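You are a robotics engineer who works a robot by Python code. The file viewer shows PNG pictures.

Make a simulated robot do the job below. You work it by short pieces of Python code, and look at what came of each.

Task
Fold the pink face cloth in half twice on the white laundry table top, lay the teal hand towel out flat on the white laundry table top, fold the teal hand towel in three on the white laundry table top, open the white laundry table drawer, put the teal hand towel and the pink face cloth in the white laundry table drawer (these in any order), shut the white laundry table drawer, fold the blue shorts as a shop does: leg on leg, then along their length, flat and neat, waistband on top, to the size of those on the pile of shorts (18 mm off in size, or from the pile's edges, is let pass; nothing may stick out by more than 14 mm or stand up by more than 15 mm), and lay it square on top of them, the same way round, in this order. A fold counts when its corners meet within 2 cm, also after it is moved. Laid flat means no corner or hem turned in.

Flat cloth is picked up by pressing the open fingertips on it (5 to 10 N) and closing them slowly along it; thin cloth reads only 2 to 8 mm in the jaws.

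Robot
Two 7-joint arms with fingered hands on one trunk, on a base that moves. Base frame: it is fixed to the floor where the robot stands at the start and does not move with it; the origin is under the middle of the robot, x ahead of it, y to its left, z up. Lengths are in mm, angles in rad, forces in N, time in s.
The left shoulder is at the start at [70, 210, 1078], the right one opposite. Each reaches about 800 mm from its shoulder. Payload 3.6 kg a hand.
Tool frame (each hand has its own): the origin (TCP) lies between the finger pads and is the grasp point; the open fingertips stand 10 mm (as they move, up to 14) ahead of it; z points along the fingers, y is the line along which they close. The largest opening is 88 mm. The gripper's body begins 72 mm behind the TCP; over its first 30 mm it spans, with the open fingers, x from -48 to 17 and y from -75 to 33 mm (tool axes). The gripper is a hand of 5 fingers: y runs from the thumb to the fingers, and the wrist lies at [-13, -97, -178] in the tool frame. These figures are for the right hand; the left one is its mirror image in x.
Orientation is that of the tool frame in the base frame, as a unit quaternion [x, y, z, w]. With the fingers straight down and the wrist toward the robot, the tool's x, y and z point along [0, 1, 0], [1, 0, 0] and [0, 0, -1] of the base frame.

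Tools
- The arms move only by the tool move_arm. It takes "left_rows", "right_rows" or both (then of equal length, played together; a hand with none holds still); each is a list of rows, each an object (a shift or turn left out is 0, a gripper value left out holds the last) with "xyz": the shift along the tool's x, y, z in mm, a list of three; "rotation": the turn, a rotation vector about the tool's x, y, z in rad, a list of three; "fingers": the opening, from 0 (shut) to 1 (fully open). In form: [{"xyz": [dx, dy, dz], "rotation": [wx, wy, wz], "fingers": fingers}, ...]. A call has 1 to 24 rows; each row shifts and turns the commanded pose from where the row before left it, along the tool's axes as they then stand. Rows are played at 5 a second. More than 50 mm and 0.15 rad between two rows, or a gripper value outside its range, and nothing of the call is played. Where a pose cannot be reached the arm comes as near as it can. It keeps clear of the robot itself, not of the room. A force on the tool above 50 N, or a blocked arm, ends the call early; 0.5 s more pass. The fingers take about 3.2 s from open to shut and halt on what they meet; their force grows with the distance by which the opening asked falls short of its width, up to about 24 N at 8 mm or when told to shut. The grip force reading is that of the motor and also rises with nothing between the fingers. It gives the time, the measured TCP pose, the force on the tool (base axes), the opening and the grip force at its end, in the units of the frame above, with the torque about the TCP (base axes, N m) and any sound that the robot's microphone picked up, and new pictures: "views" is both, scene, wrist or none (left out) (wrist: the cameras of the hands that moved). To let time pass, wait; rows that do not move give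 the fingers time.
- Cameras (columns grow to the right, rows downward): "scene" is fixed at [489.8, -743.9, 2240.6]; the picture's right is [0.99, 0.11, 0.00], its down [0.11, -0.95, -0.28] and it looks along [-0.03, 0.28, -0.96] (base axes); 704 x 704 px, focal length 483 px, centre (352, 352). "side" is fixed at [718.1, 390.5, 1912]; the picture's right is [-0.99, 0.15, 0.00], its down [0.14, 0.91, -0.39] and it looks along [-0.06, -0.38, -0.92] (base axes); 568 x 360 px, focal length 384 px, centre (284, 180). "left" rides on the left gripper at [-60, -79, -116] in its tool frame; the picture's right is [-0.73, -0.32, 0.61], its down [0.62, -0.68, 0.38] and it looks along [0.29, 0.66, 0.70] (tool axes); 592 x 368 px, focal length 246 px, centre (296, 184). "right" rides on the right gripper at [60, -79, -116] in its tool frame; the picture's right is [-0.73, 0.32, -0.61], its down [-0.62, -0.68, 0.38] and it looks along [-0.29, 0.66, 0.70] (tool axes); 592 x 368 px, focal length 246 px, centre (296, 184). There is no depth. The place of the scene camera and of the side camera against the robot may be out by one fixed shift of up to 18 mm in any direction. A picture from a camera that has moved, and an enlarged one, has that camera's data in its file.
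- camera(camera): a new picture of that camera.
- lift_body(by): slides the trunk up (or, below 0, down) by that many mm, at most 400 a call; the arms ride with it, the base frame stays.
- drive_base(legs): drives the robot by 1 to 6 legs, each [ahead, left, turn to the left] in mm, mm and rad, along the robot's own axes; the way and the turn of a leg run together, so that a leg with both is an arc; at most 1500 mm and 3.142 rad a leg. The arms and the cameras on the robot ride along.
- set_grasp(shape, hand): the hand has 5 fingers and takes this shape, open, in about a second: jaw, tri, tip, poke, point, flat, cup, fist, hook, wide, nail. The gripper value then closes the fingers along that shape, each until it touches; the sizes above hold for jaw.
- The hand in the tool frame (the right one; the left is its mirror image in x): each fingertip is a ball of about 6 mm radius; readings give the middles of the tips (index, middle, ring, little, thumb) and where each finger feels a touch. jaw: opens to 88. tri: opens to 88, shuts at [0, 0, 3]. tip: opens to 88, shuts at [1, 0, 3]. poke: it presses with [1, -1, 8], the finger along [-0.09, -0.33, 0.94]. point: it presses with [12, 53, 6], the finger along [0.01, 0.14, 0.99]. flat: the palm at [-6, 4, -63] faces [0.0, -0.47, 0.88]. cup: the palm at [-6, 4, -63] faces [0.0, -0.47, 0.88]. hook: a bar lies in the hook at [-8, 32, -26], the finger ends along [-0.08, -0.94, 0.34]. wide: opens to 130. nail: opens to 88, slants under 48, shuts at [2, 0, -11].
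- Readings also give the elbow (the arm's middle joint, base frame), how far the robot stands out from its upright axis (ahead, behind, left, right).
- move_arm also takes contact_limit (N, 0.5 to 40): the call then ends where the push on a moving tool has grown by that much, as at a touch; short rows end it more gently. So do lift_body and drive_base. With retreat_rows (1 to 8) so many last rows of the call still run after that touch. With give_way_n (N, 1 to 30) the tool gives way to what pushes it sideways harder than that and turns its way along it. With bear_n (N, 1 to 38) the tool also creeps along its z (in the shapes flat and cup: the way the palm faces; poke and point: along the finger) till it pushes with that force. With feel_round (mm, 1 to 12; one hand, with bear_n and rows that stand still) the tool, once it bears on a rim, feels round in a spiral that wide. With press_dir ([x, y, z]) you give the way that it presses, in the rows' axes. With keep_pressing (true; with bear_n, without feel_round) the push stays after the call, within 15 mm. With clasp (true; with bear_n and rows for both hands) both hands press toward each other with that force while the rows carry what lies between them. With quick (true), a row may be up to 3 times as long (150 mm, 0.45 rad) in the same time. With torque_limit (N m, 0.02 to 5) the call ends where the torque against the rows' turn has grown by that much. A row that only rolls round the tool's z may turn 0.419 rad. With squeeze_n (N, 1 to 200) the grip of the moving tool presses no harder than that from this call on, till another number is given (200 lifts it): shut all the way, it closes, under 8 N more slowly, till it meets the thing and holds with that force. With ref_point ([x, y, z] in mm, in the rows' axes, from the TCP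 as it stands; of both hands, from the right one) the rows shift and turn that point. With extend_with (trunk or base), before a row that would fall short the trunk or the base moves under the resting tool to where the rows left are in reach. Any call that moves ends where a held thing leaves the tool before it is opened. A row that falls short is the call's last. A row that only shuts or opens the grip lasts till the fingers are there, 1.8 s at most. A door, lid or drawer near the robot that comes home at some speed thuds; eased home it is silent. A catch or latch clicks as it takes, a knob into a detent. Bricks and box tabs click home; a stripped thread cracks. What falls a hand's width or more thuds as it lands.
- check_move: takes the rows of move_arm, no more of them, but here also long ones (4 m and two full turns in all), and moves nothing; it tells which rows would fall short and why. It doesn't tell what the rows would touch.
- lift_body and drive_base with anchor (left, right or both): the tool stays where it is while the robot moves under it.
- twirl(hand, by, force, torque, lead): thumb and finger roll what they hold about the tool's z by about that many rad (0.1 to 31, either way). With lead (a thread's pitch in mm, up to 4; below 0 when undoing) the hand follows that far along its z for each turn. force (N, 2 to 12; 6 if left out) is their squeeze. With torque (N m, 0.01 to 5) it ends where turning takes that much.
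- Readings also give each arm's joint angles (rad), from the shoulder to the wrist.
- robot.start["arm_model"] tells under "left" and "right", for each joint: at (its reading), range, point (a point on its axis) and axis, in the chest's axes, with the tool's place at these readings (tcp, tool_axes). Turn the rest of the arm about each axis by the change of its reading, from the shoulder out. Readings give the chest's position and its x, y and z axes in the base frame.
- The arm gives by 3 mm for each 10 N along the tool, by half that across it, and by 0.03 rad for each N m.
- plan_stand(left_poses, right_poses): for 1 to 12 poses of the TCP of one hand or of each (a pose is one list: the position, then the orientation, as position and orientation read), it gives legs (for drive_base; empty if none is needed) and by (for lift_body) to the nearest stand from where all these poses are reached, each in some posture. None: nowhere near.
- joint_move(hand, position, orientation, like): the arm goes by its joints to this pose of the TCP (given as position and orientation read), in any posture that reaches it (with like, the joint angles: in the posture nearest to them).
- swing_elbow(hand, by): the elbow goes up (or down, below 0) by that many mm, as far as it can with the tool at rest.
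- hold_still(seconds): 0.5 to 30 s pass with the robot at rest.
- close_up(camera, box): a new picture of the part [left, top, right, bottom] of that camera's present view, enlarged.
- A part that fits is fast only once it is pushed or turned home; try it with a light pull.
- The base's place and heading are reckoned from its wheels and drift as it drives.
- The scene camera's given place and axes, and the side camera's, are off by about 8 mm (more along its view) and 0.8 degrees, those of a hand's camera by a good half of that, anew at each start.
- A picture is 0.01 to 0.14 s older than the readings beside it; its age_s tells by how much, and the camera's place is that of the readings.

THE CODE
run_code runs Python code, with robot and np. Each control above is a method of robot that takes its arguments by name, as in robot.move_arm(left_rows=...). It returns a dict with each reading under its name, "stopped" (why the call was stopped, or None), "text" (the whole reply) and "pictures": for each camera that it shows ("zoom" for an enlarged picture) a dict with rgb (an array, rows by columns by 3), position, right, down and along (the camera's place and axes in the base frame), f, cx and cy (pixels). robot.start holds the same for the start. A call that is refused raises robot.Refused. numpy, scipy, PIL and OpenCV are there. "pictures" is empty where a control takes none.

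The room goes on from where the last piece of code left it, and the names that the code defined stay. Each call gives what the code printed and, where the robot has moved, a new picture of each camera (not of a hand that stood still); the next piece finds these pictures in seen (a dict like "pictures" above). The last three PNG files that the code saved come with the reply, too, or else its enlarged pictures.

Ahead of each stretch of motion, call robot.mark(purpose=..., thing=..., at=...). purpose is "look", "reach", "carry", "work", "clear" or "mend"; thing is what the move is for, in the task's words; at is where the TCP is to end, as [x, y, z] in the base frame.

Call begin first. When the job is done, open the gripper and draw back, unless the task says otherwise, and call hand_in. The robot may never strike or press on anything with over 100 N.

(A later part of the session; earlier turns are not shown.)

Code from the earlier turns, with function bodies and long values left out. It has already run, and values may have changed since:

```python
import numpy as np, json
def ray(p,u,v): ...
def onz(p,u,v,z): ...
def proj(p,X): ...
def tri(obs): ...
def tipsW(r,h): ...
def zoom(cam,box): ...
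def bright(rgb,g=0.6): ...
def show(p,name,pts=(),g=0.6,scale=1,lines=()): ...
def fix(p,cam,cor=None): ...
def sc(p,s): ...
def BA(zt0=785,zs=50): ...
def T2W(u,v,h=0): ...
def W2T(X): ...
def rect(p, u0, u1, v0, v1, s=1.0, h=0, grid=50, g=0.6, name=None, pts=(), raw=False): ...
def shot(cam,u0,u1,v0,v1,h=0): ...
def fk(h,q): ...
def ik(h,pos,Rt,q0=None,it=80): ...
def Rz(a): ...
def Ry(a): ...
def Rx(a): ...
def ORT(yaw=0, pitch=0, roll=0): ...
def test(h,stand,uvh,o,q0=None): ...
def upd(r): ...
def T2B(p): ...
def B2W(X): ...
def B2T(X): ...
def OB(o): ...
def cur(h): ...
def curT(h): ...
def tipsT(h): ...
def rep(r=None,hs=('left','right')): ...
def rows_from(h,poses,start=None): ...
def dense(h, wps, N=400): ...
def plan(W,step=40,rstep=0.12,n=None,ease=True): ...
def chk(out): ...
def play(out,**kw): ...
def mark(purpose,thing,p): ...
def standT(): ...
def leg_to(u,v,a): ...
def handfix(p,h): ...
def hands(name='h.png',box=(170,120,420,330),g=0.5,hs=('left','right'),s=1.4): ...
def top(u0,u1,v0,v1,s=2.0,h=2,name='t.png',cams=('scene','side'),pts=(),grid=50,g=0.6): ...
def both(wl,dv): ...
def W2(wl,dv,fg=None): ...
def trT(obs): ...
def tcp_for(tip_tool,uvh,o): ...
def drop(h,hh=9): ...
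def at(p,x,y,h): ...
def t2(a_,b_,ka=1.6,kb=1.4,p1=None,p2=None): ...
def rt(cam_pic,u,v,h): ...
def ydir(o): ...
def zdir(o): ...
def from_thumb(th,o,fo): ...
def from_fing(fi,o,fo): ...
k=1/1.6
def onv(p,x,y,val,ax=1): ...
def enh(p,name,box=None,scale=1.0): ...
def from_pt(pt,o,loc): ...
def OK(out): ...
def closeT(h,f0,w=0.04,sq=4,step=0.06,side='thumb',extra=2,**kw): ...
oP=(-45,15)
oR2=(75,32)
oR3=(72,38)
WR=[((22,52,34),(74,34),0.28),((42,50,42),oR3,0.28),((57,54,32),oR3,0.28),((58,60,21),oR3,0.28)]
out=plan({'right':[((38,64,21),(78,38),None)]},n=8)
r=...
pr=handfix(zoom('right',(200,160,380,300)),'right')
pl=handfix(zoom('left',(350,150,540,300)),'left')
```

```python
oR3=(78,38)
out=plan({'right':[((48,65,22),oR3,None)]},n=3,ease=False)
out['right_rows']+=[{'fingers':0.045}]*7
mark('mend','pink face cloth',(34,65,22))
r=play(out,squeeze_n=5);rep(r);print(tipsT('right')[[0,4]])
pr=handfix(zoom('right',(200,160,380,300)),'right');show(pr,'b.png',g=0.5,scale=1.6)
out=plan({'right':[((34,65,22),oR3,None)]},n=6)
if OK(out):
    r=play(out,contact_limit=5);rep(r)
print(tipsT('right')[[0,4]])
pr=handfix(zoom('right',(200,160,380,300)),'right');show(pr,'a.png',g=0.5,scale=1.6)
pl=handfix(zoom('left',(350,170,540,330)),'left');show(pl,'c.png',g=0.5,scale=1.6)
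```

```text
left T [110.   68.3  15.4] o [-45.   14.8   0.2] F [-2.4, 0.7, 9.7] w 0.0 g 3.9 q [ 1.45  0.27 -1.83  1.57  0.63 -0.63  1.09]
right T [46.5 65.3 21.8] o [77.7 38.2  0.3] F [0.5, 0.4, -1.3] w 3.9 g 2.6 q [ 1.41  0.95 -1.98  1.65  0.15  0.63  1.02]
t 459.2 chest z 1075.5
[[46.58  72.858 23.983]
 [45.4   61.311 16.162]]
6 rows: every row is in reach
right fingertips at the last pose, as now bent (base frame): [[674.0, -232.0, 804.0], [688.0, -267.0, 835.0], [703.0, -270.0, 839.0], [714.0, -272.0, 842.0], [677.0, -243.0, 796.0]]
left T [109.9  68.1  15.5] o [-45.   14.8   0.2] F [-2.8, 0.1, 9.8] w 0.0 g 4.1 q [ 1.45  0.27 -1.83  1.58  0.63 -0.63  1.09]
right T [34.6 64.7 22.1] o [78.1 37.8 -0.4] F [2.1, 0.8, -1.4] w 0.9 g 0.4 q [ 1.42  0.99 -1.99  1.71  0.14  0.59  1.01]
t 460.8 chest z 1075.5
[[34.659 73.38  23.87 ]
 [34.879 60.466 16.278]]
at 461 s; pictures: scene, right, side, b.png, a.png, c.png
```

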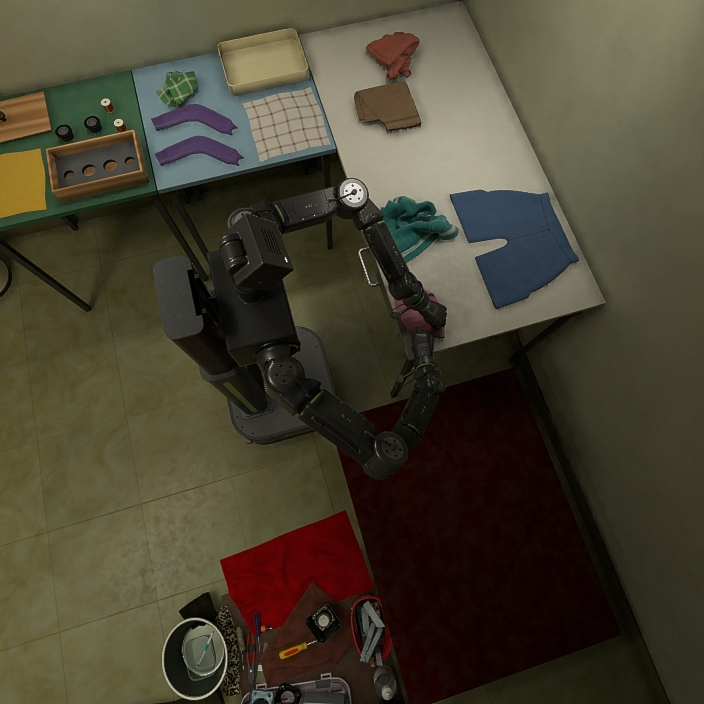

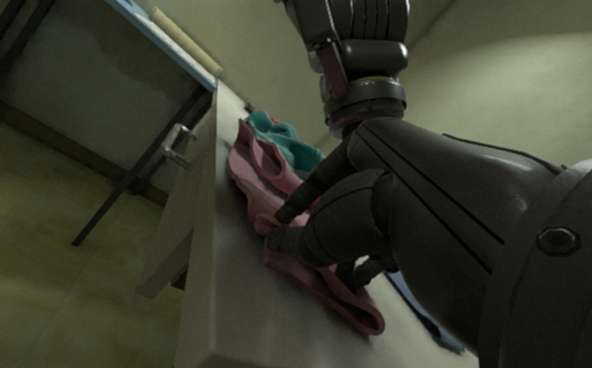

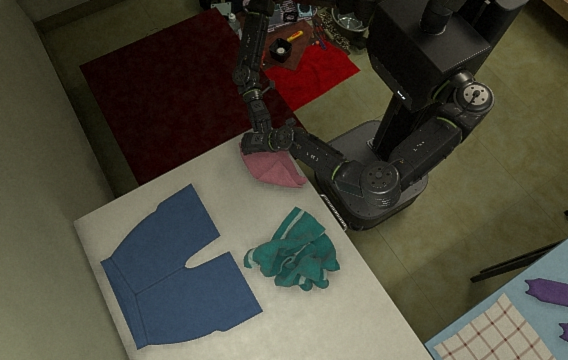

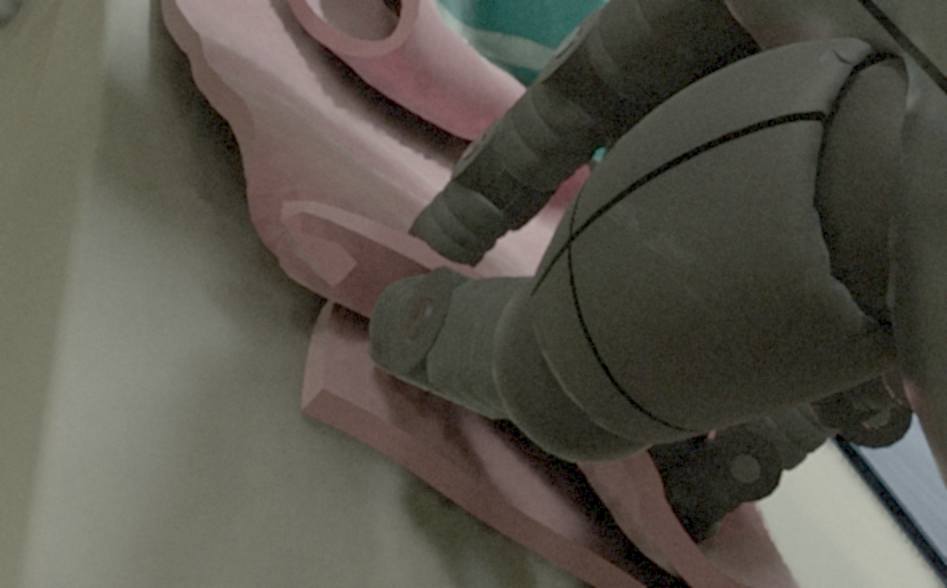

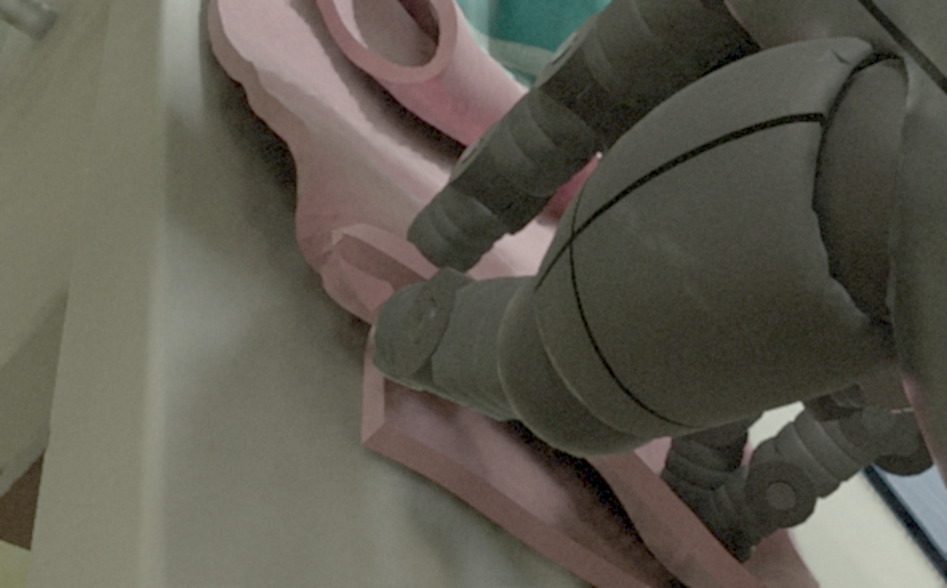

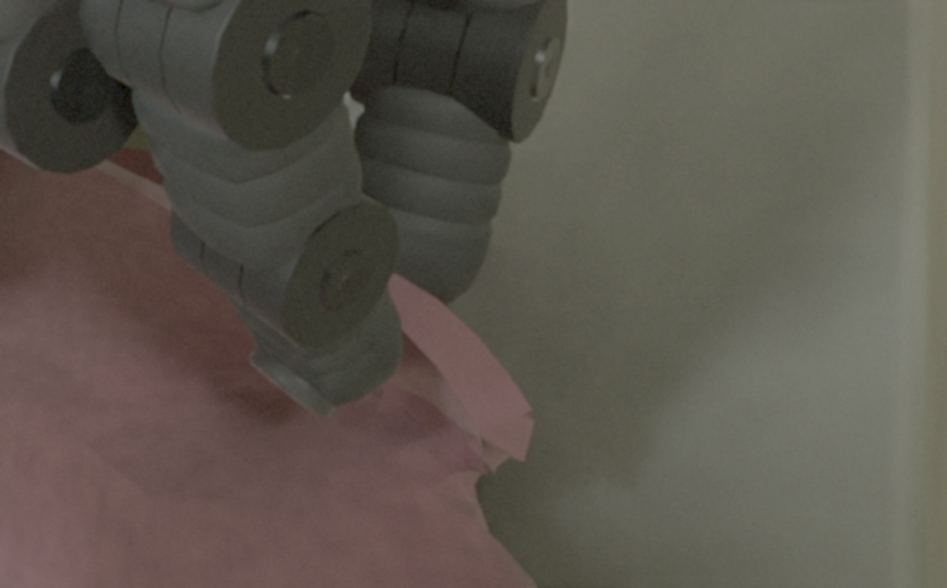

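```python
out=plan({'right':[((25,67,22),oR3,None)]},n=5)
mark('mend','pink face cloth',(25,67,22))
r=play(out,contact_limit=6);rep(r)
print(tipsT('right')[[0,4]])
pr=handfix(zoom('right',(230,180,330,270)),'right');show(pr,'a.png',g=0.5,scale=1.6)
pl=handfix(zoom('left',(400,190,540,310)),'left');show(pl,'c.png',g=0.5,scale=1.6)
```

```text
left T [110.   68.1  15.4] o [-45.   14.8   0.2] F [-1.8, 0.3, 9.3] w 0.0 g 4.4 q [ 1.45  0.27 -1.83  1.57  0.63 -0.63  1.09]
right T [24.7 67.  21.5] o [78.2 37.9  0.2] F [-0.2, 0.0, -0.6] w 5.4 g 0.0 q [ 1.41  1.   -1.99  1.74  0.13  0.58  1.01]
t 462.6 chest z 1075.5
[[25.265 74.864 24.525]
 [23.241 61.254 14.332]]
at 463 s; pictures: scene, right, side, a.png, c.png
```

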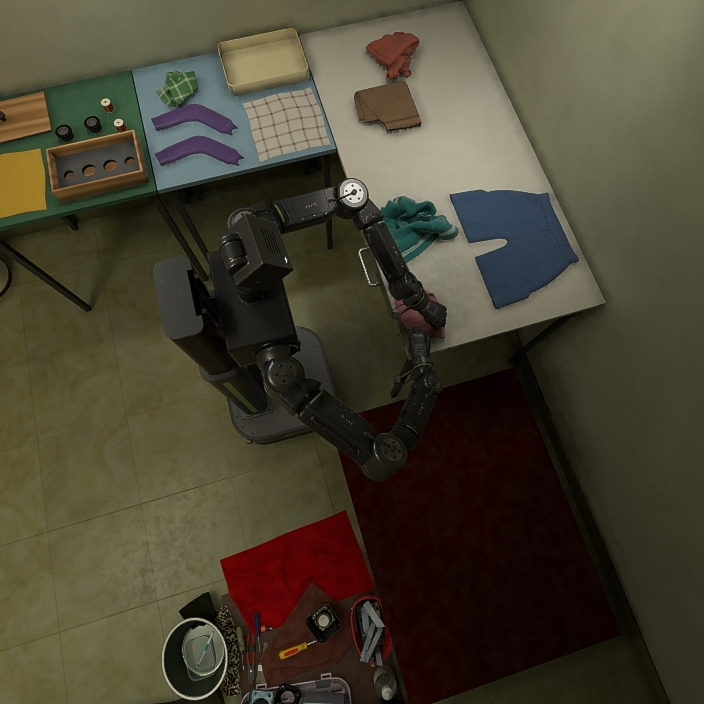

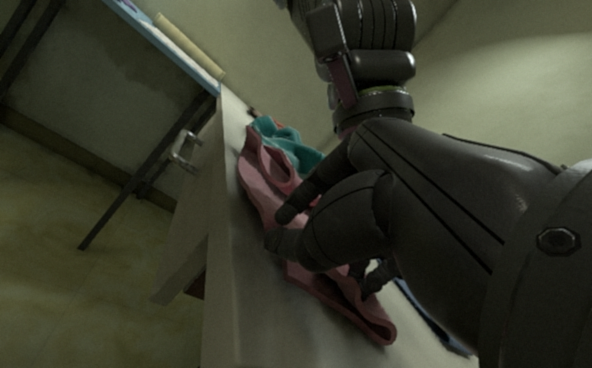

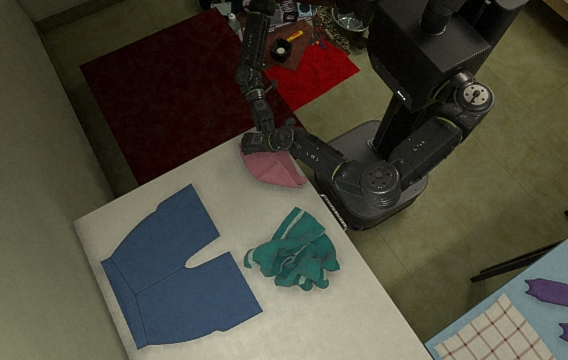

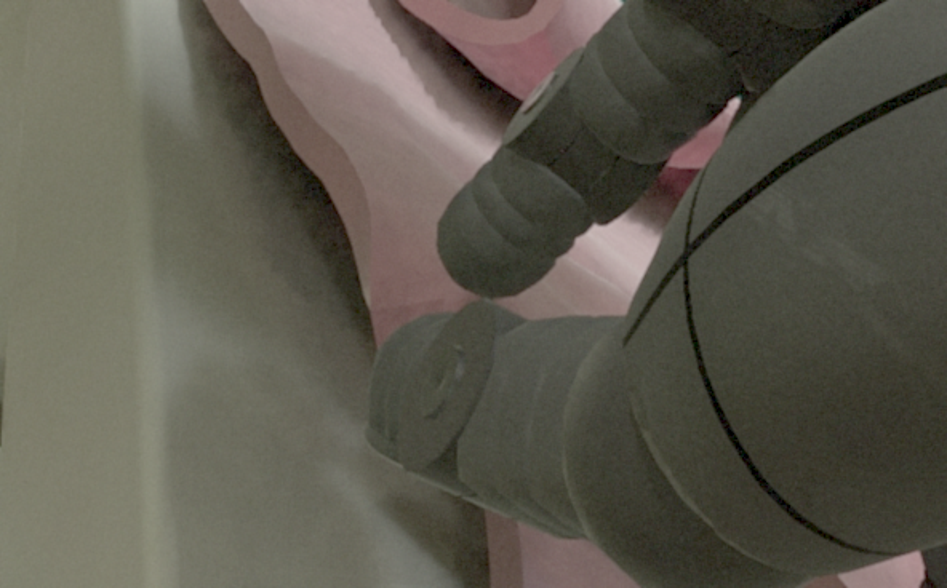

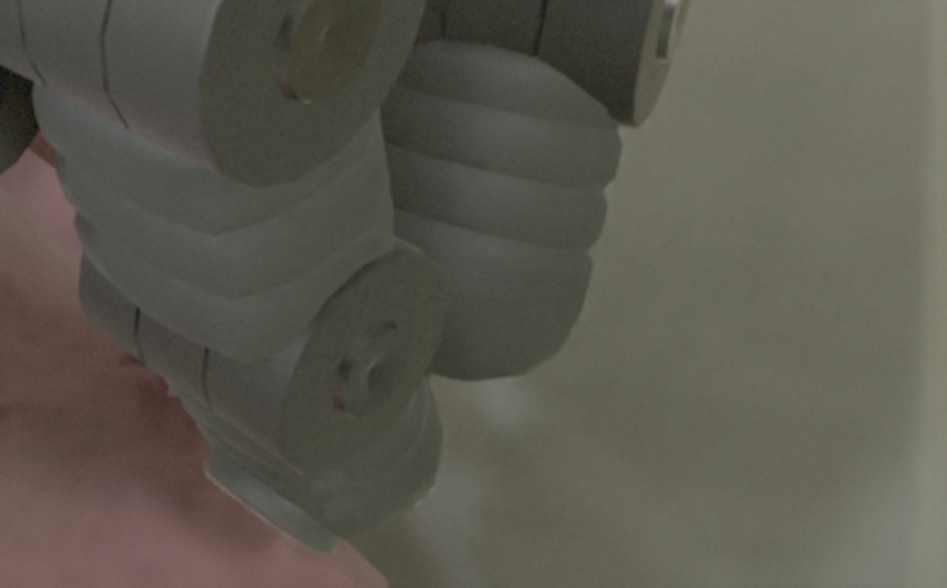

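```python
out=plan({'right':[((18,55,32),oR3,0.25),((22,30,42),(70,36),0.25)]},n=5)
mark('look','pink face cloth',(22,30,42))
r=play(out);rep(r)
pr=handfix(zoom('right',(210,170,330,270)),'right');show(pr,'a.png',g=0.5,scale=1.6)
pl=handfix(zoom('left',(360,190,480,290)),'left');show(pl,'c.png',g=0.5,scale=1.6)
```

```text
left T [110.   68.2  15.3] o [-45.   14.8   0.2] F [-2.0, 0.5, 9.4] w 0.0 g 4.1 q [ 1.45  0.27 -1.83  1.57  0.63 -0.63  1.09]
right T [21.9 29.1 42.3] o [69.9 36.3 -0.2] F [-0.1, 0.5, -0.8] w 22.2 g 0.0 q [ 1.48  1.16 -2.01  1.87  0.12  0.46  1.06]
t 464.1 chest z 1075.5
at 464 s; pictures: scene, right, side, a.png, c.png
```

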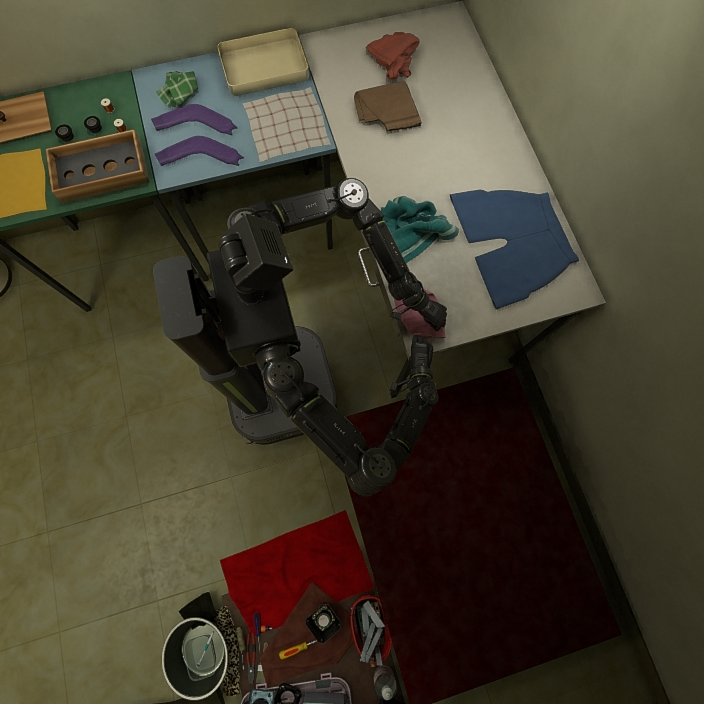

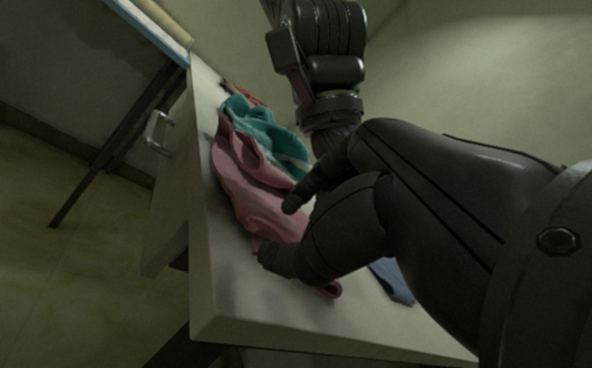

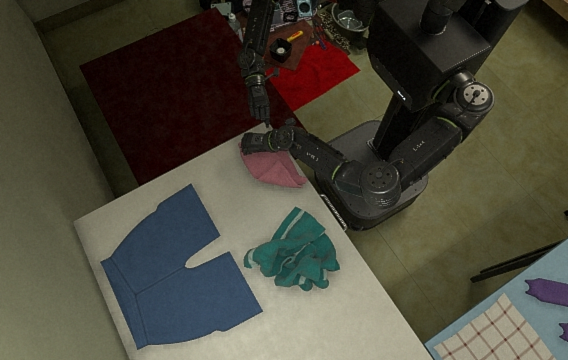

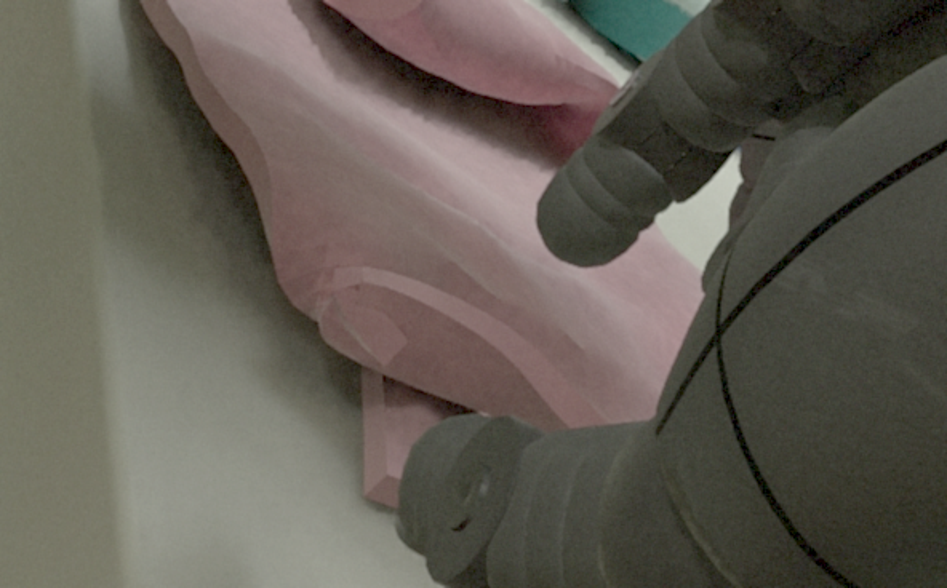

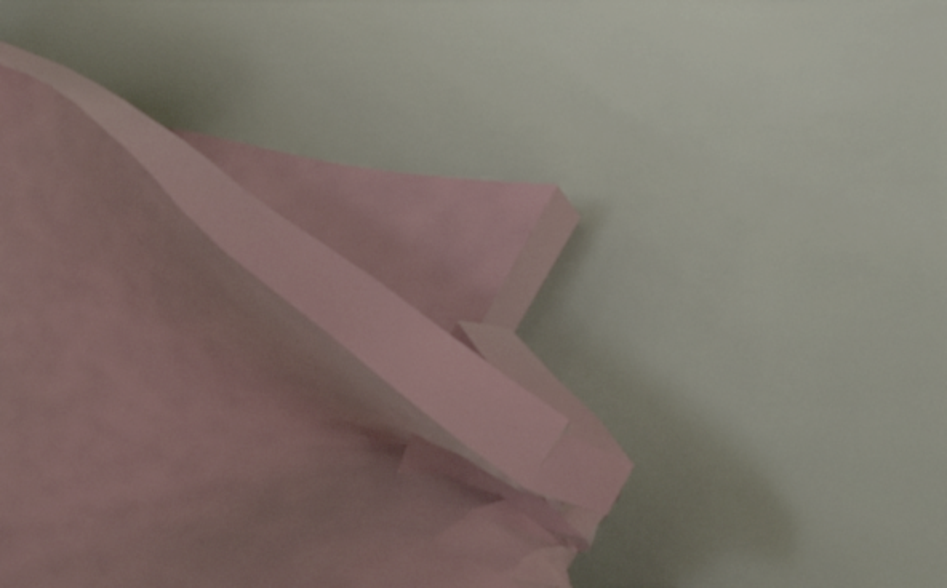

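```python
oP2=(-38,32)
WL=[((109,69,36),oP,None),((75,90,52),(-42,24),None),((30,108,42),oP2,None)]
out=plan({'left':WL},step=25)
if OK(out):
    mark('mend','pink face cloth',(26,104,14))
    r=play(out);rep(r)
print(tipsT('left')[[0,4]])
top(-40,180,-10,230,s=3,h=8,name='t.png')
pr=handfix(zoom('right',(190,150,330,270)),'right');show(pr,'a.png',g=0.5,scale=1.6)
pl=handfix(zoom('left',(280,170,440,320)),'left');show(pl,'c.png',g=0.5,scale=1.6)
```

```text
7 rows: every row is in reach
left fingertips at the last pose, as now bent (base frame): [[660.0, -204.0, 818.0], [631.0, -187.0, 857.0], [630.0, -172.0, 861.0], [629.0, -161.0, 864.0], [656.0, -200.0, 816.0]]
left T [ 30.2 108.   38.8] o [-37.8  31.9   0.1] F [0.6, 0.8, 1.1] w 0.0 g 3.1 q [ 1.16  0.52 -1.69  2.09 -0.1  -0.98  1.43]
right T [22.4 29.6 41.8] o [69.9 36.4 -0. ] F [0.4, 0.4, -0.7] w 22.2 g 0.1 q [ 1.48  1.16 -2.    1.88  0.12  0.46  1.06]
t 466.0 chest z 1075.5
[[ 32.035 103.792  37.511]
 [ 29.961 110.847  33.091]]
at 467 s; pictures: scene, left, side, t.png, a.png, c.png
```

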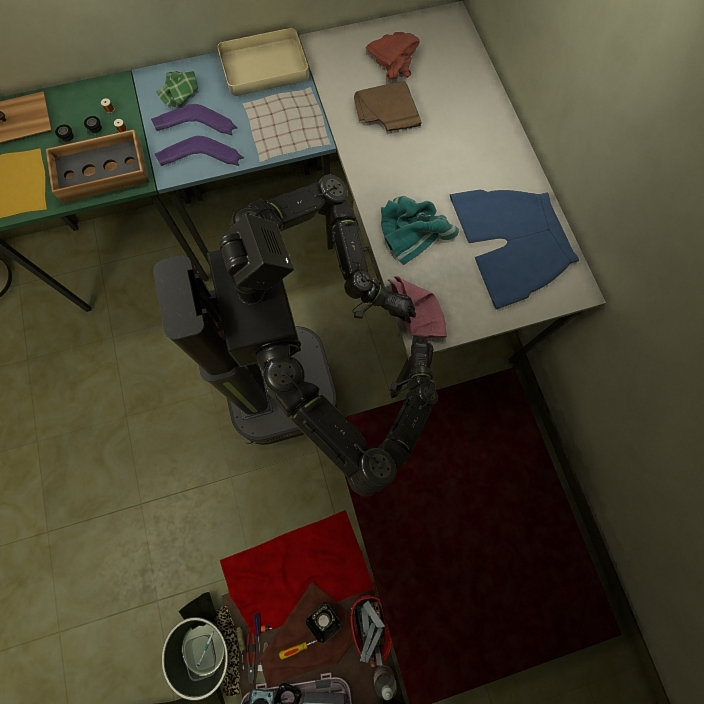

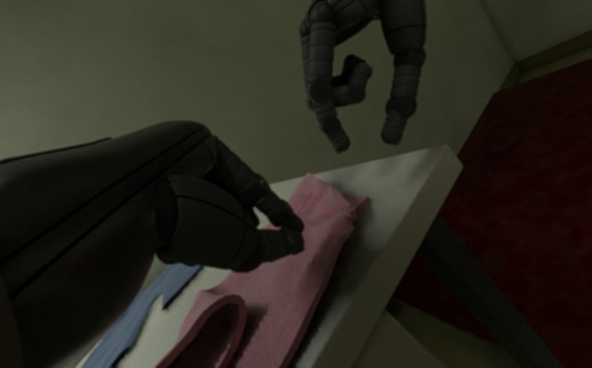

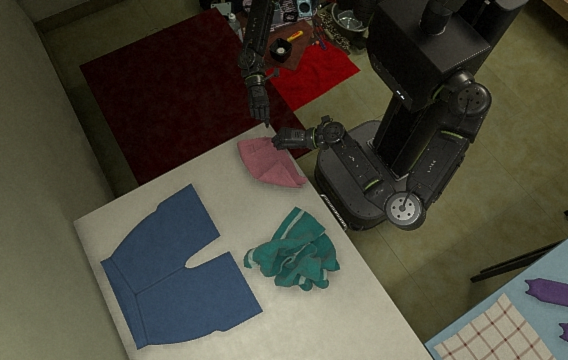

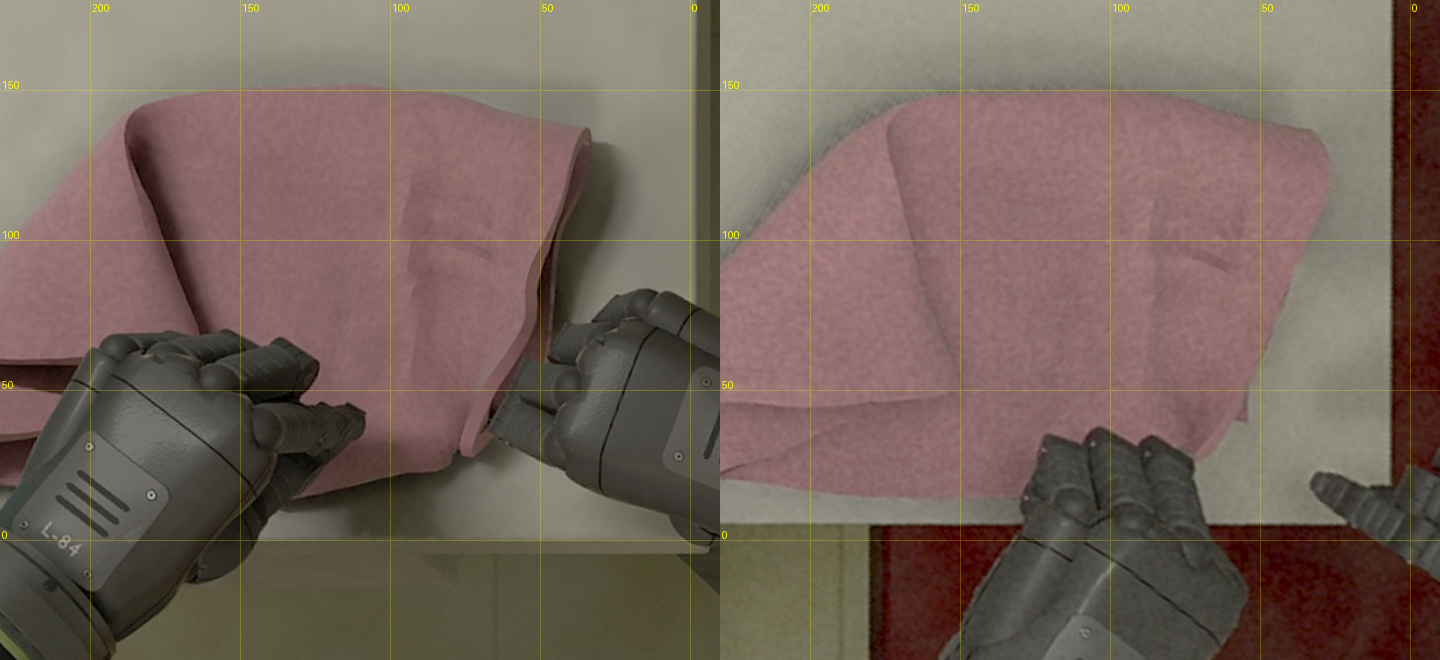

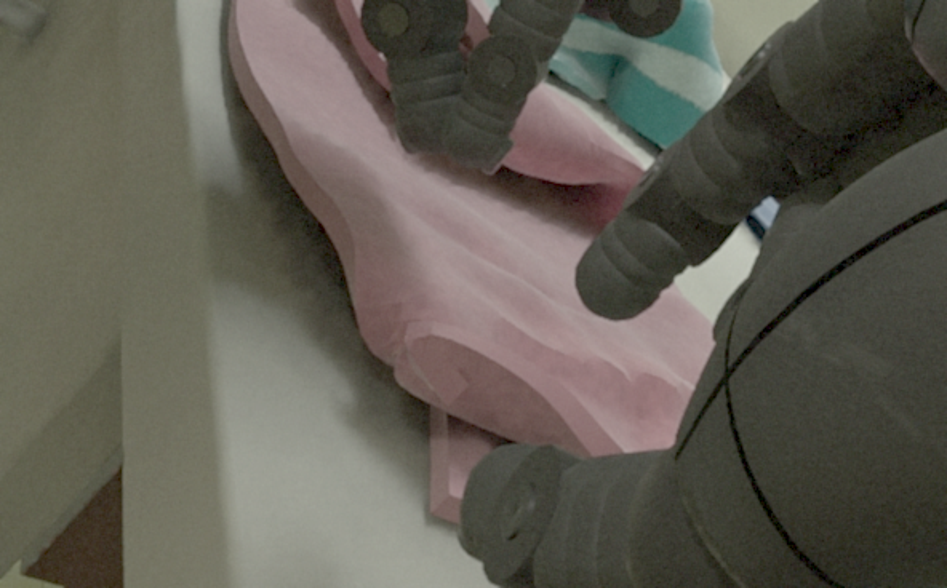

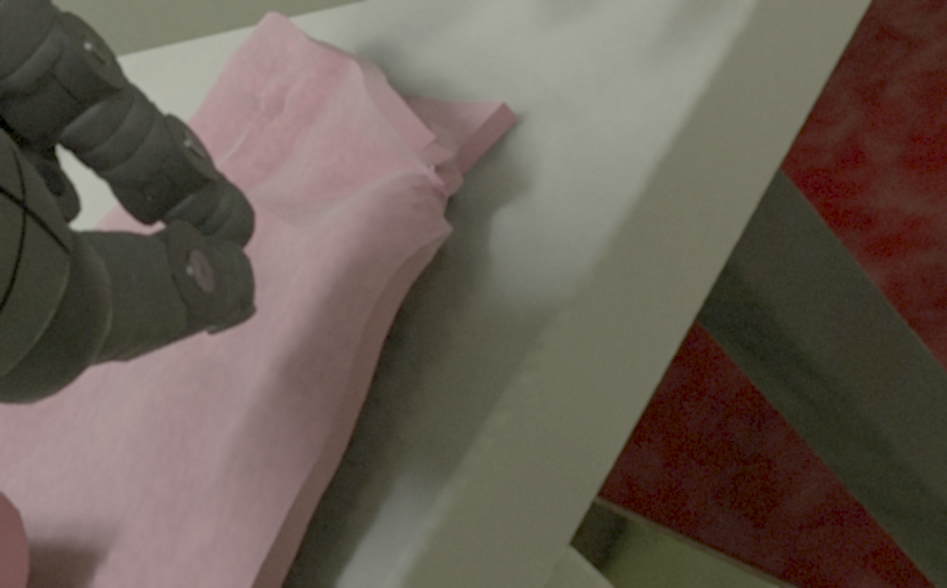

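```python
print('tip',trT([(pr,450*k,400*k),(pl,447*k,165*k)]),'hp',trT([(pr,405*k,325*k),(pl,436*k,168*k)]),'BR',trT([(pr,437*k,510*k),(pl,508*k,110*k)]))
oR=(62,36)
WL=[((29,102,28),oP2,None),((28,99,17),oP2,None),((28,99,17),oP2,None)]
WR=[((32,52,40),(66,36),0.25),((40,64,32),oR,0.25),((40,66,22),oR,0.25)]
out=plan({'left':WL,'right':WR},step=12)
if OK(out):
    mark('mend','pink face cloth',WR[-1][0])
    r=play(out)
    r=upd(robot.move_arm(left_rows=[{}]*6,bear_n=13,press_dir=[0,-np.sin(np.radians(32)),np.cos(np.radians(32))]));rep(r)
print(tipsT('left')[[0,4]],tipsT('right')[[0,4]])
pr=handfix(zoom('right',(220,160,350,280)),'right');show(pr,'a.png',g=0.5,scale=1.6)
pl=handfix(zoom('left',(280,140,440,290)),'left');show(pl,'c.png',g=0.5,scale=1.6)
```

```text
tip (array([38.7, 67.9,  9. ]), [0.2, 0.2]) hp (array([27.8, 74.3, 15. ]), [1.3, 1.3]) BR (array([38.6, 50.9,  3.1]), [1.6, 1.6])
7 rows: every row is in reach
left fingertips at the last pose, as now bent (base frame): [[659.0, -214.0, 796.0], [634.0, -196.0, 831.0], [632.0, -181.0, 835.0], [631.0, -170.0, 839.0], [653.0, -207.0, 791.0]]
right fingertips at the last pose, as now bent (base frame): [[682.0, -220.0, 810.0], [685.0, -262.0, 832.0], [698.0, -270.0, 837.0], [707.0, -274.0, 840.0], [679.0, -249.0, 790.0]]
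left T [27.3 99.3 11.5] o [-37.9  32.1   0.1] F [-1.8, 1.2, 10.3] w 0.0 g 4.5 q [ 1.08  0.49 -1.7   2.03 -0.18 -0.96  1.44]
right T [39.1 66.  22.3] o [62.3 35.9  0. ] F [0.1, 0.0, -0.2] w 22.2 g 0.0 q [ 1.26  1.08 -1.8   1.91  0.24  0.21  0.94]
t 470.3 chest z 1075.6
[[ 30.629  93.947  10.638]
 [ 30.895 101.214  10.462]] [[46.626 80.141 29.976]
 [32.905 54.238 10.097]]
at 470 s; pictures: scene, right, left, side, a.png, c.png
```

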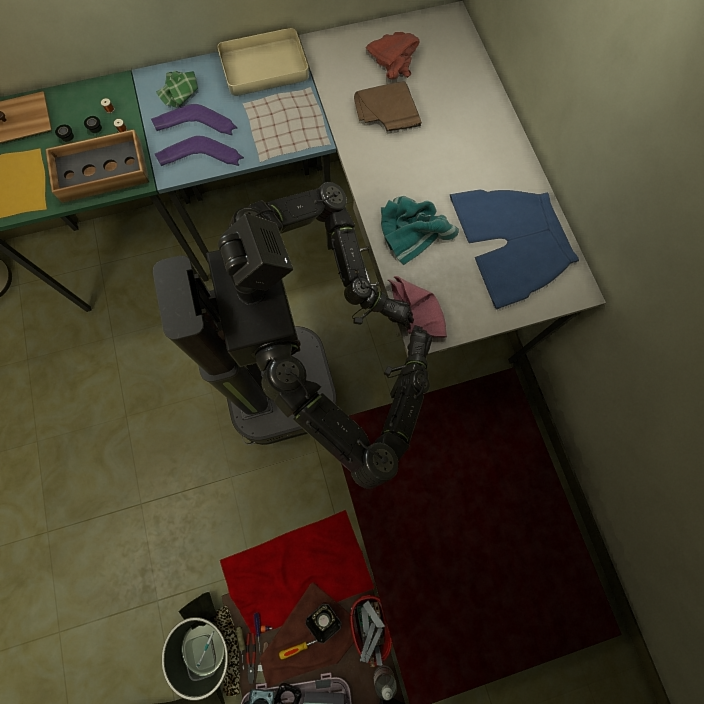

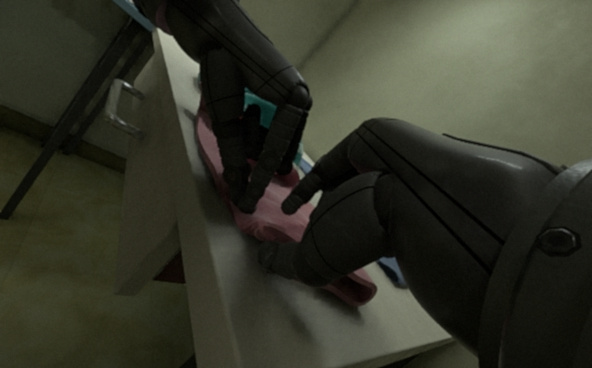

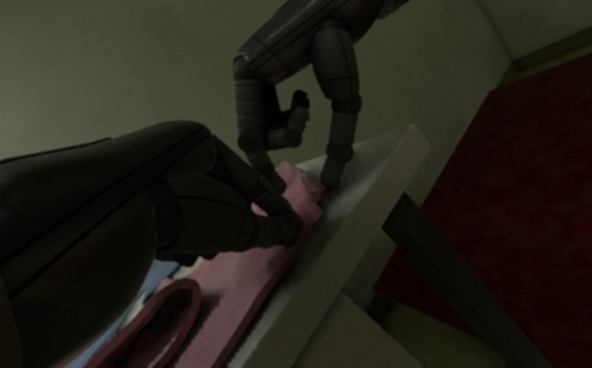

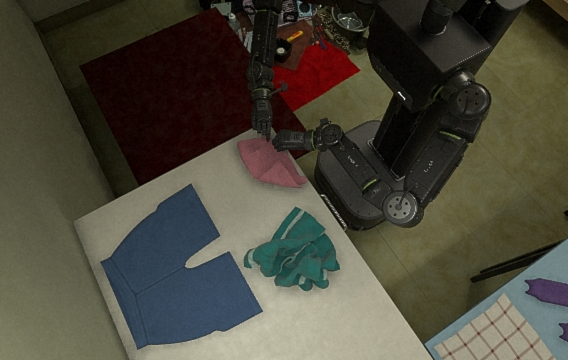

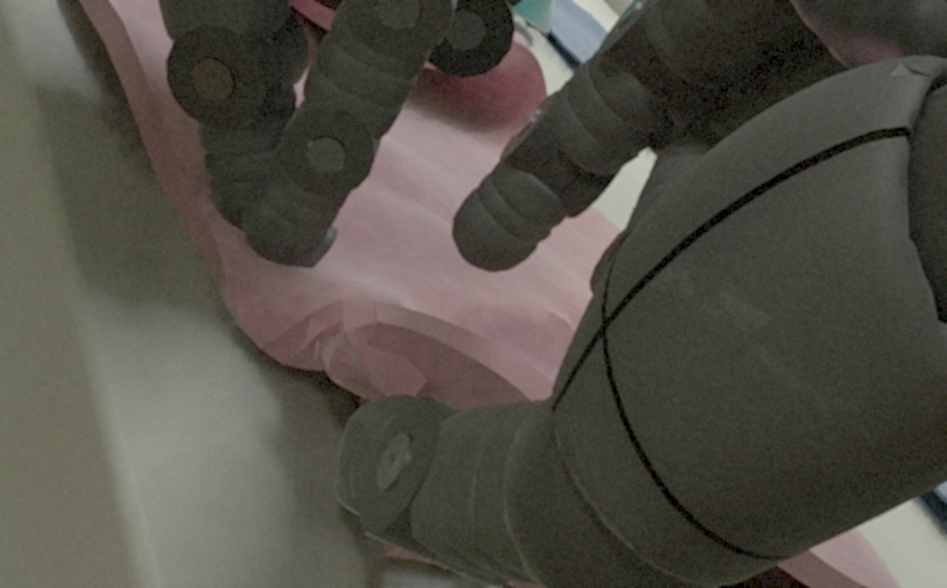

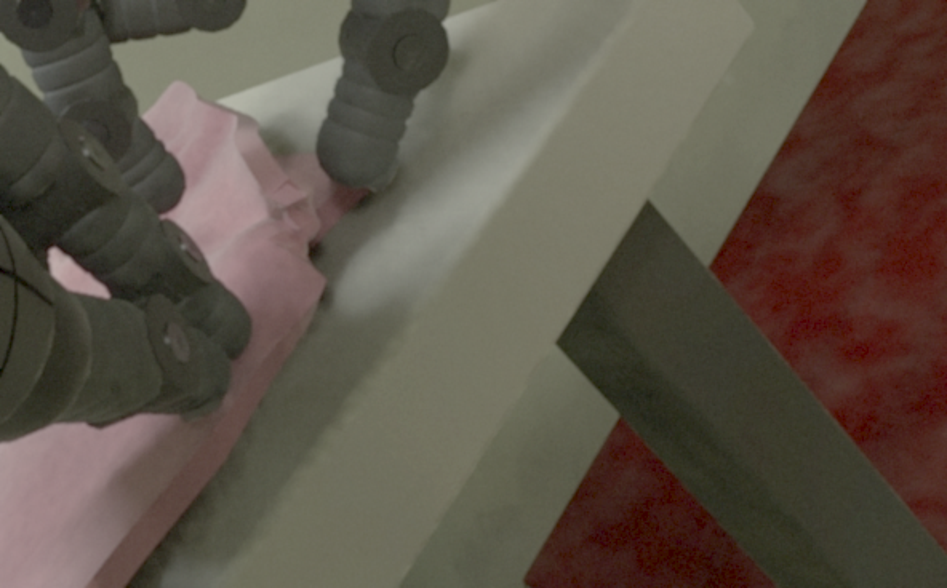

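```python
out=plan({'right':[((40.5,69,16.5),oR,0)]},n=6,ease=False)
for rw,ff in zip(out['right_rows'],[0.2,0.15,0.1,0.05,0,0]): rw['fingers']=ff
out['right_rows']+= [{'fingers':0}]*3
mark('mend','pink face cloth',(44,52,20))
r=play(out,squeeze_n=7);rep(r);print(tipsT('right')[[0,4]])
pl=handfix(zoom('left',(280,150,400,250)),'left');show(pl,'b.png',g=0.5,scale=1.6)
out=plan({'right':[((42,62,20),oR,None),((44,54,21),oR,None)]},n=8)
r=play(out,contact_limit=6);rep(r)
print(tipsT('right')[[0,4]])
pr=handfix(zoom('right',(220,160,350,280)),'right');show(pr,'a.png',g=0.5,scale=1.6)
pl=handfix(zoom('left',(280,150,400,250)),'left');show(pl,'c.png',g=0.5,scale=1.6)
```

```text
left T [27.4 99.2 11. ] o [-37.9  32.1   0.1] F [-1.4, 0.8, 9.4] w 0.0 g 3.8 q [ 1.08  0.49 -1.7   2.03 -0.18 -0.96  1.44]
right T [40.6 69.4 16.7] o [61.7 35.9 -0. ] F [0.2, 0.1, -0.8] w 0.0 g 7.3 q [ 1.23  1.07 -1.78  1.9   0.25  0.2   0.92]
t 472.7 chest z 1075.5
[[33.938 68.582 13.302]
 [42.623 69.103 15.508]]
left T [27.4 99.1 11. ] o [-37.9  32.1   0.1] F [-1.4, 1.0, 9.4] w 0.0 g 4.4 q [ 1.08  0.49 -1.7   2.02 -0.18 -0.96  1.44]
right T [44.  54.  20.5] o [62.1 35.9  0.1] F [0.1, 0.0, -0.5] w 0.0 g 4.9 q [ 1.28  1.09 -1.83  1.87  0.23  0.26  0.95]
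t 475.0 chest z 1075.6
[[36.151 53.228 17.7  ]
 [47.489 54.996 22.036]]
at 476 s; pictures: scene, right, side, b.png, a.png, c.png
```

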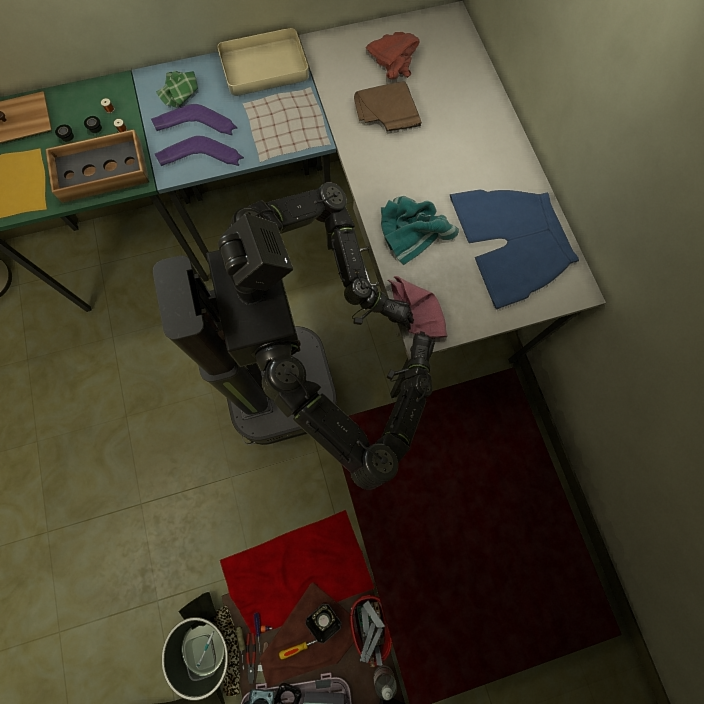

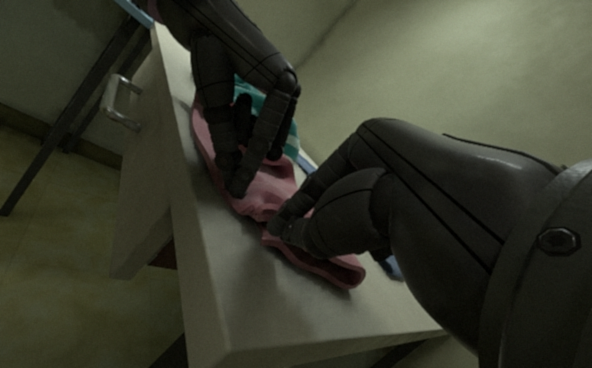

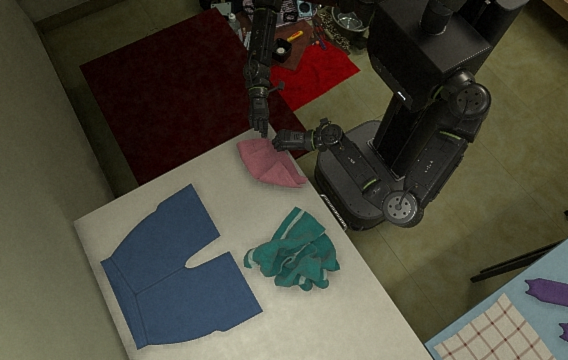

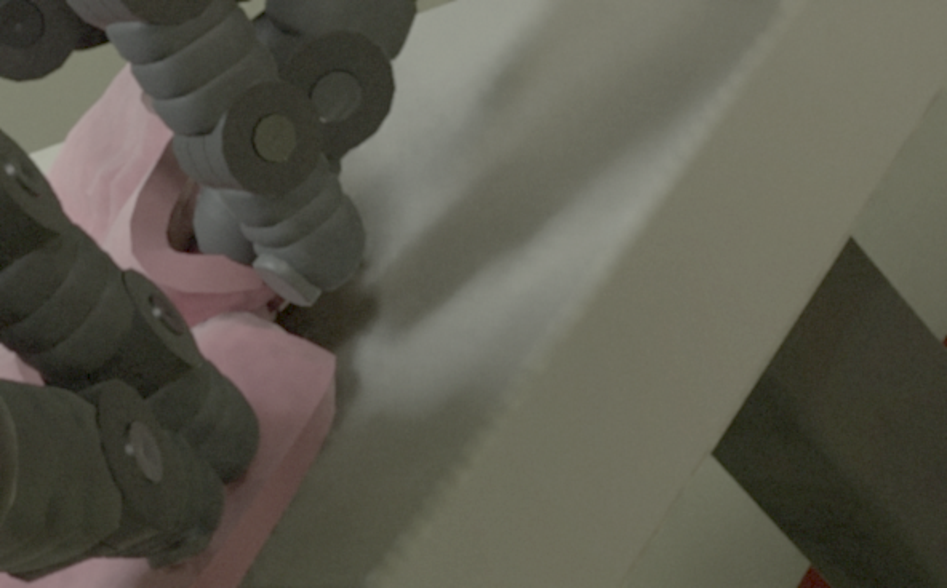

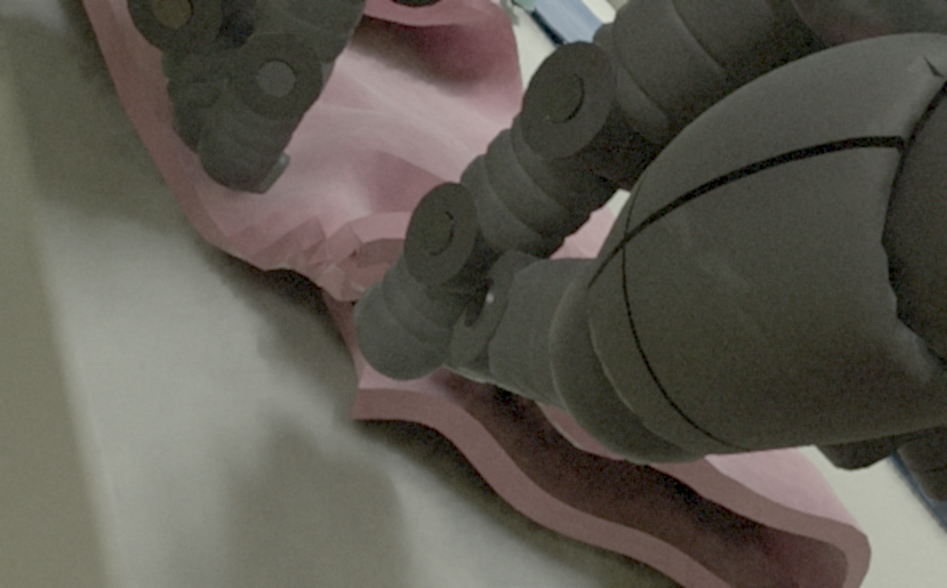

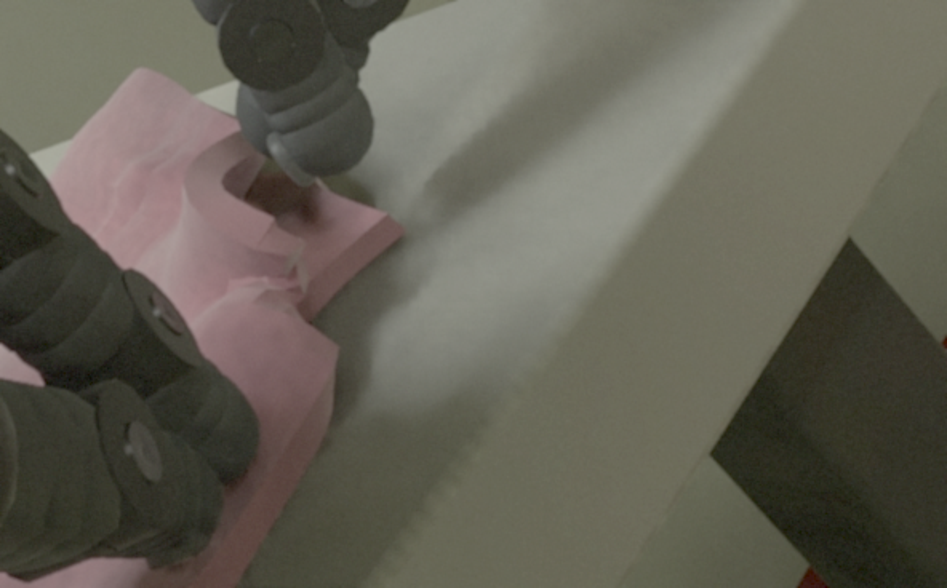

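```python
oR=(80,42)
out=plan({'right':[((47,38,32),(66,37),0.1),((52,12,52),oR,0.3)]},step=14)
mark('mend','pink face cloth',(52,12,52))
if OK(out):
    r=play(out)
    r=upd(robot.set_grasp(shape='jaw',hand='right'));rep(r)
pr=handfix(zoom('right',(200,160,330,280)),'right');show(pr,'a.png',g=0.5,scale=1.6)
pl=handfix(zoom('left',(280,150,400,250)),'left');show(pl,'c.png',g=0.5,scale=1.6)
ps=shot('scene',10,100,25,115,12);show(ps,'b.png',scale=1.3)
```

```text
6 rows: every row is in reach
right fingertips at the last pose, as now bent (base frame): [[710.0, -282.0, 829.0], [726.0, -310.0, 862.0], [742.0, -313.0, 865.0], [752.0, -315.0, 869.0], [719.0, -280.0, 831.0]]
left T [27.3 98.8 10.9] o [-37.9  32.1   0.1] F [-1.2, 0.5, 9.2] w 0.0 g 4.2 q [ 1.08  0.49 -1.7   2.03 -0.18 -0.96  1.44]
right T [53.  12.1 52. ] o [80.  41.9 -0.4] F [0.1, 0.4, -1.0] w 78.9 g 0.0 q [ 1.43  1.04 -1.94  1.56  0.1   0.86  1.08]
t 479.2 chest z 1075.6
at 480 s; pictures: scene, right, side, a.png, c.png, b.png
```

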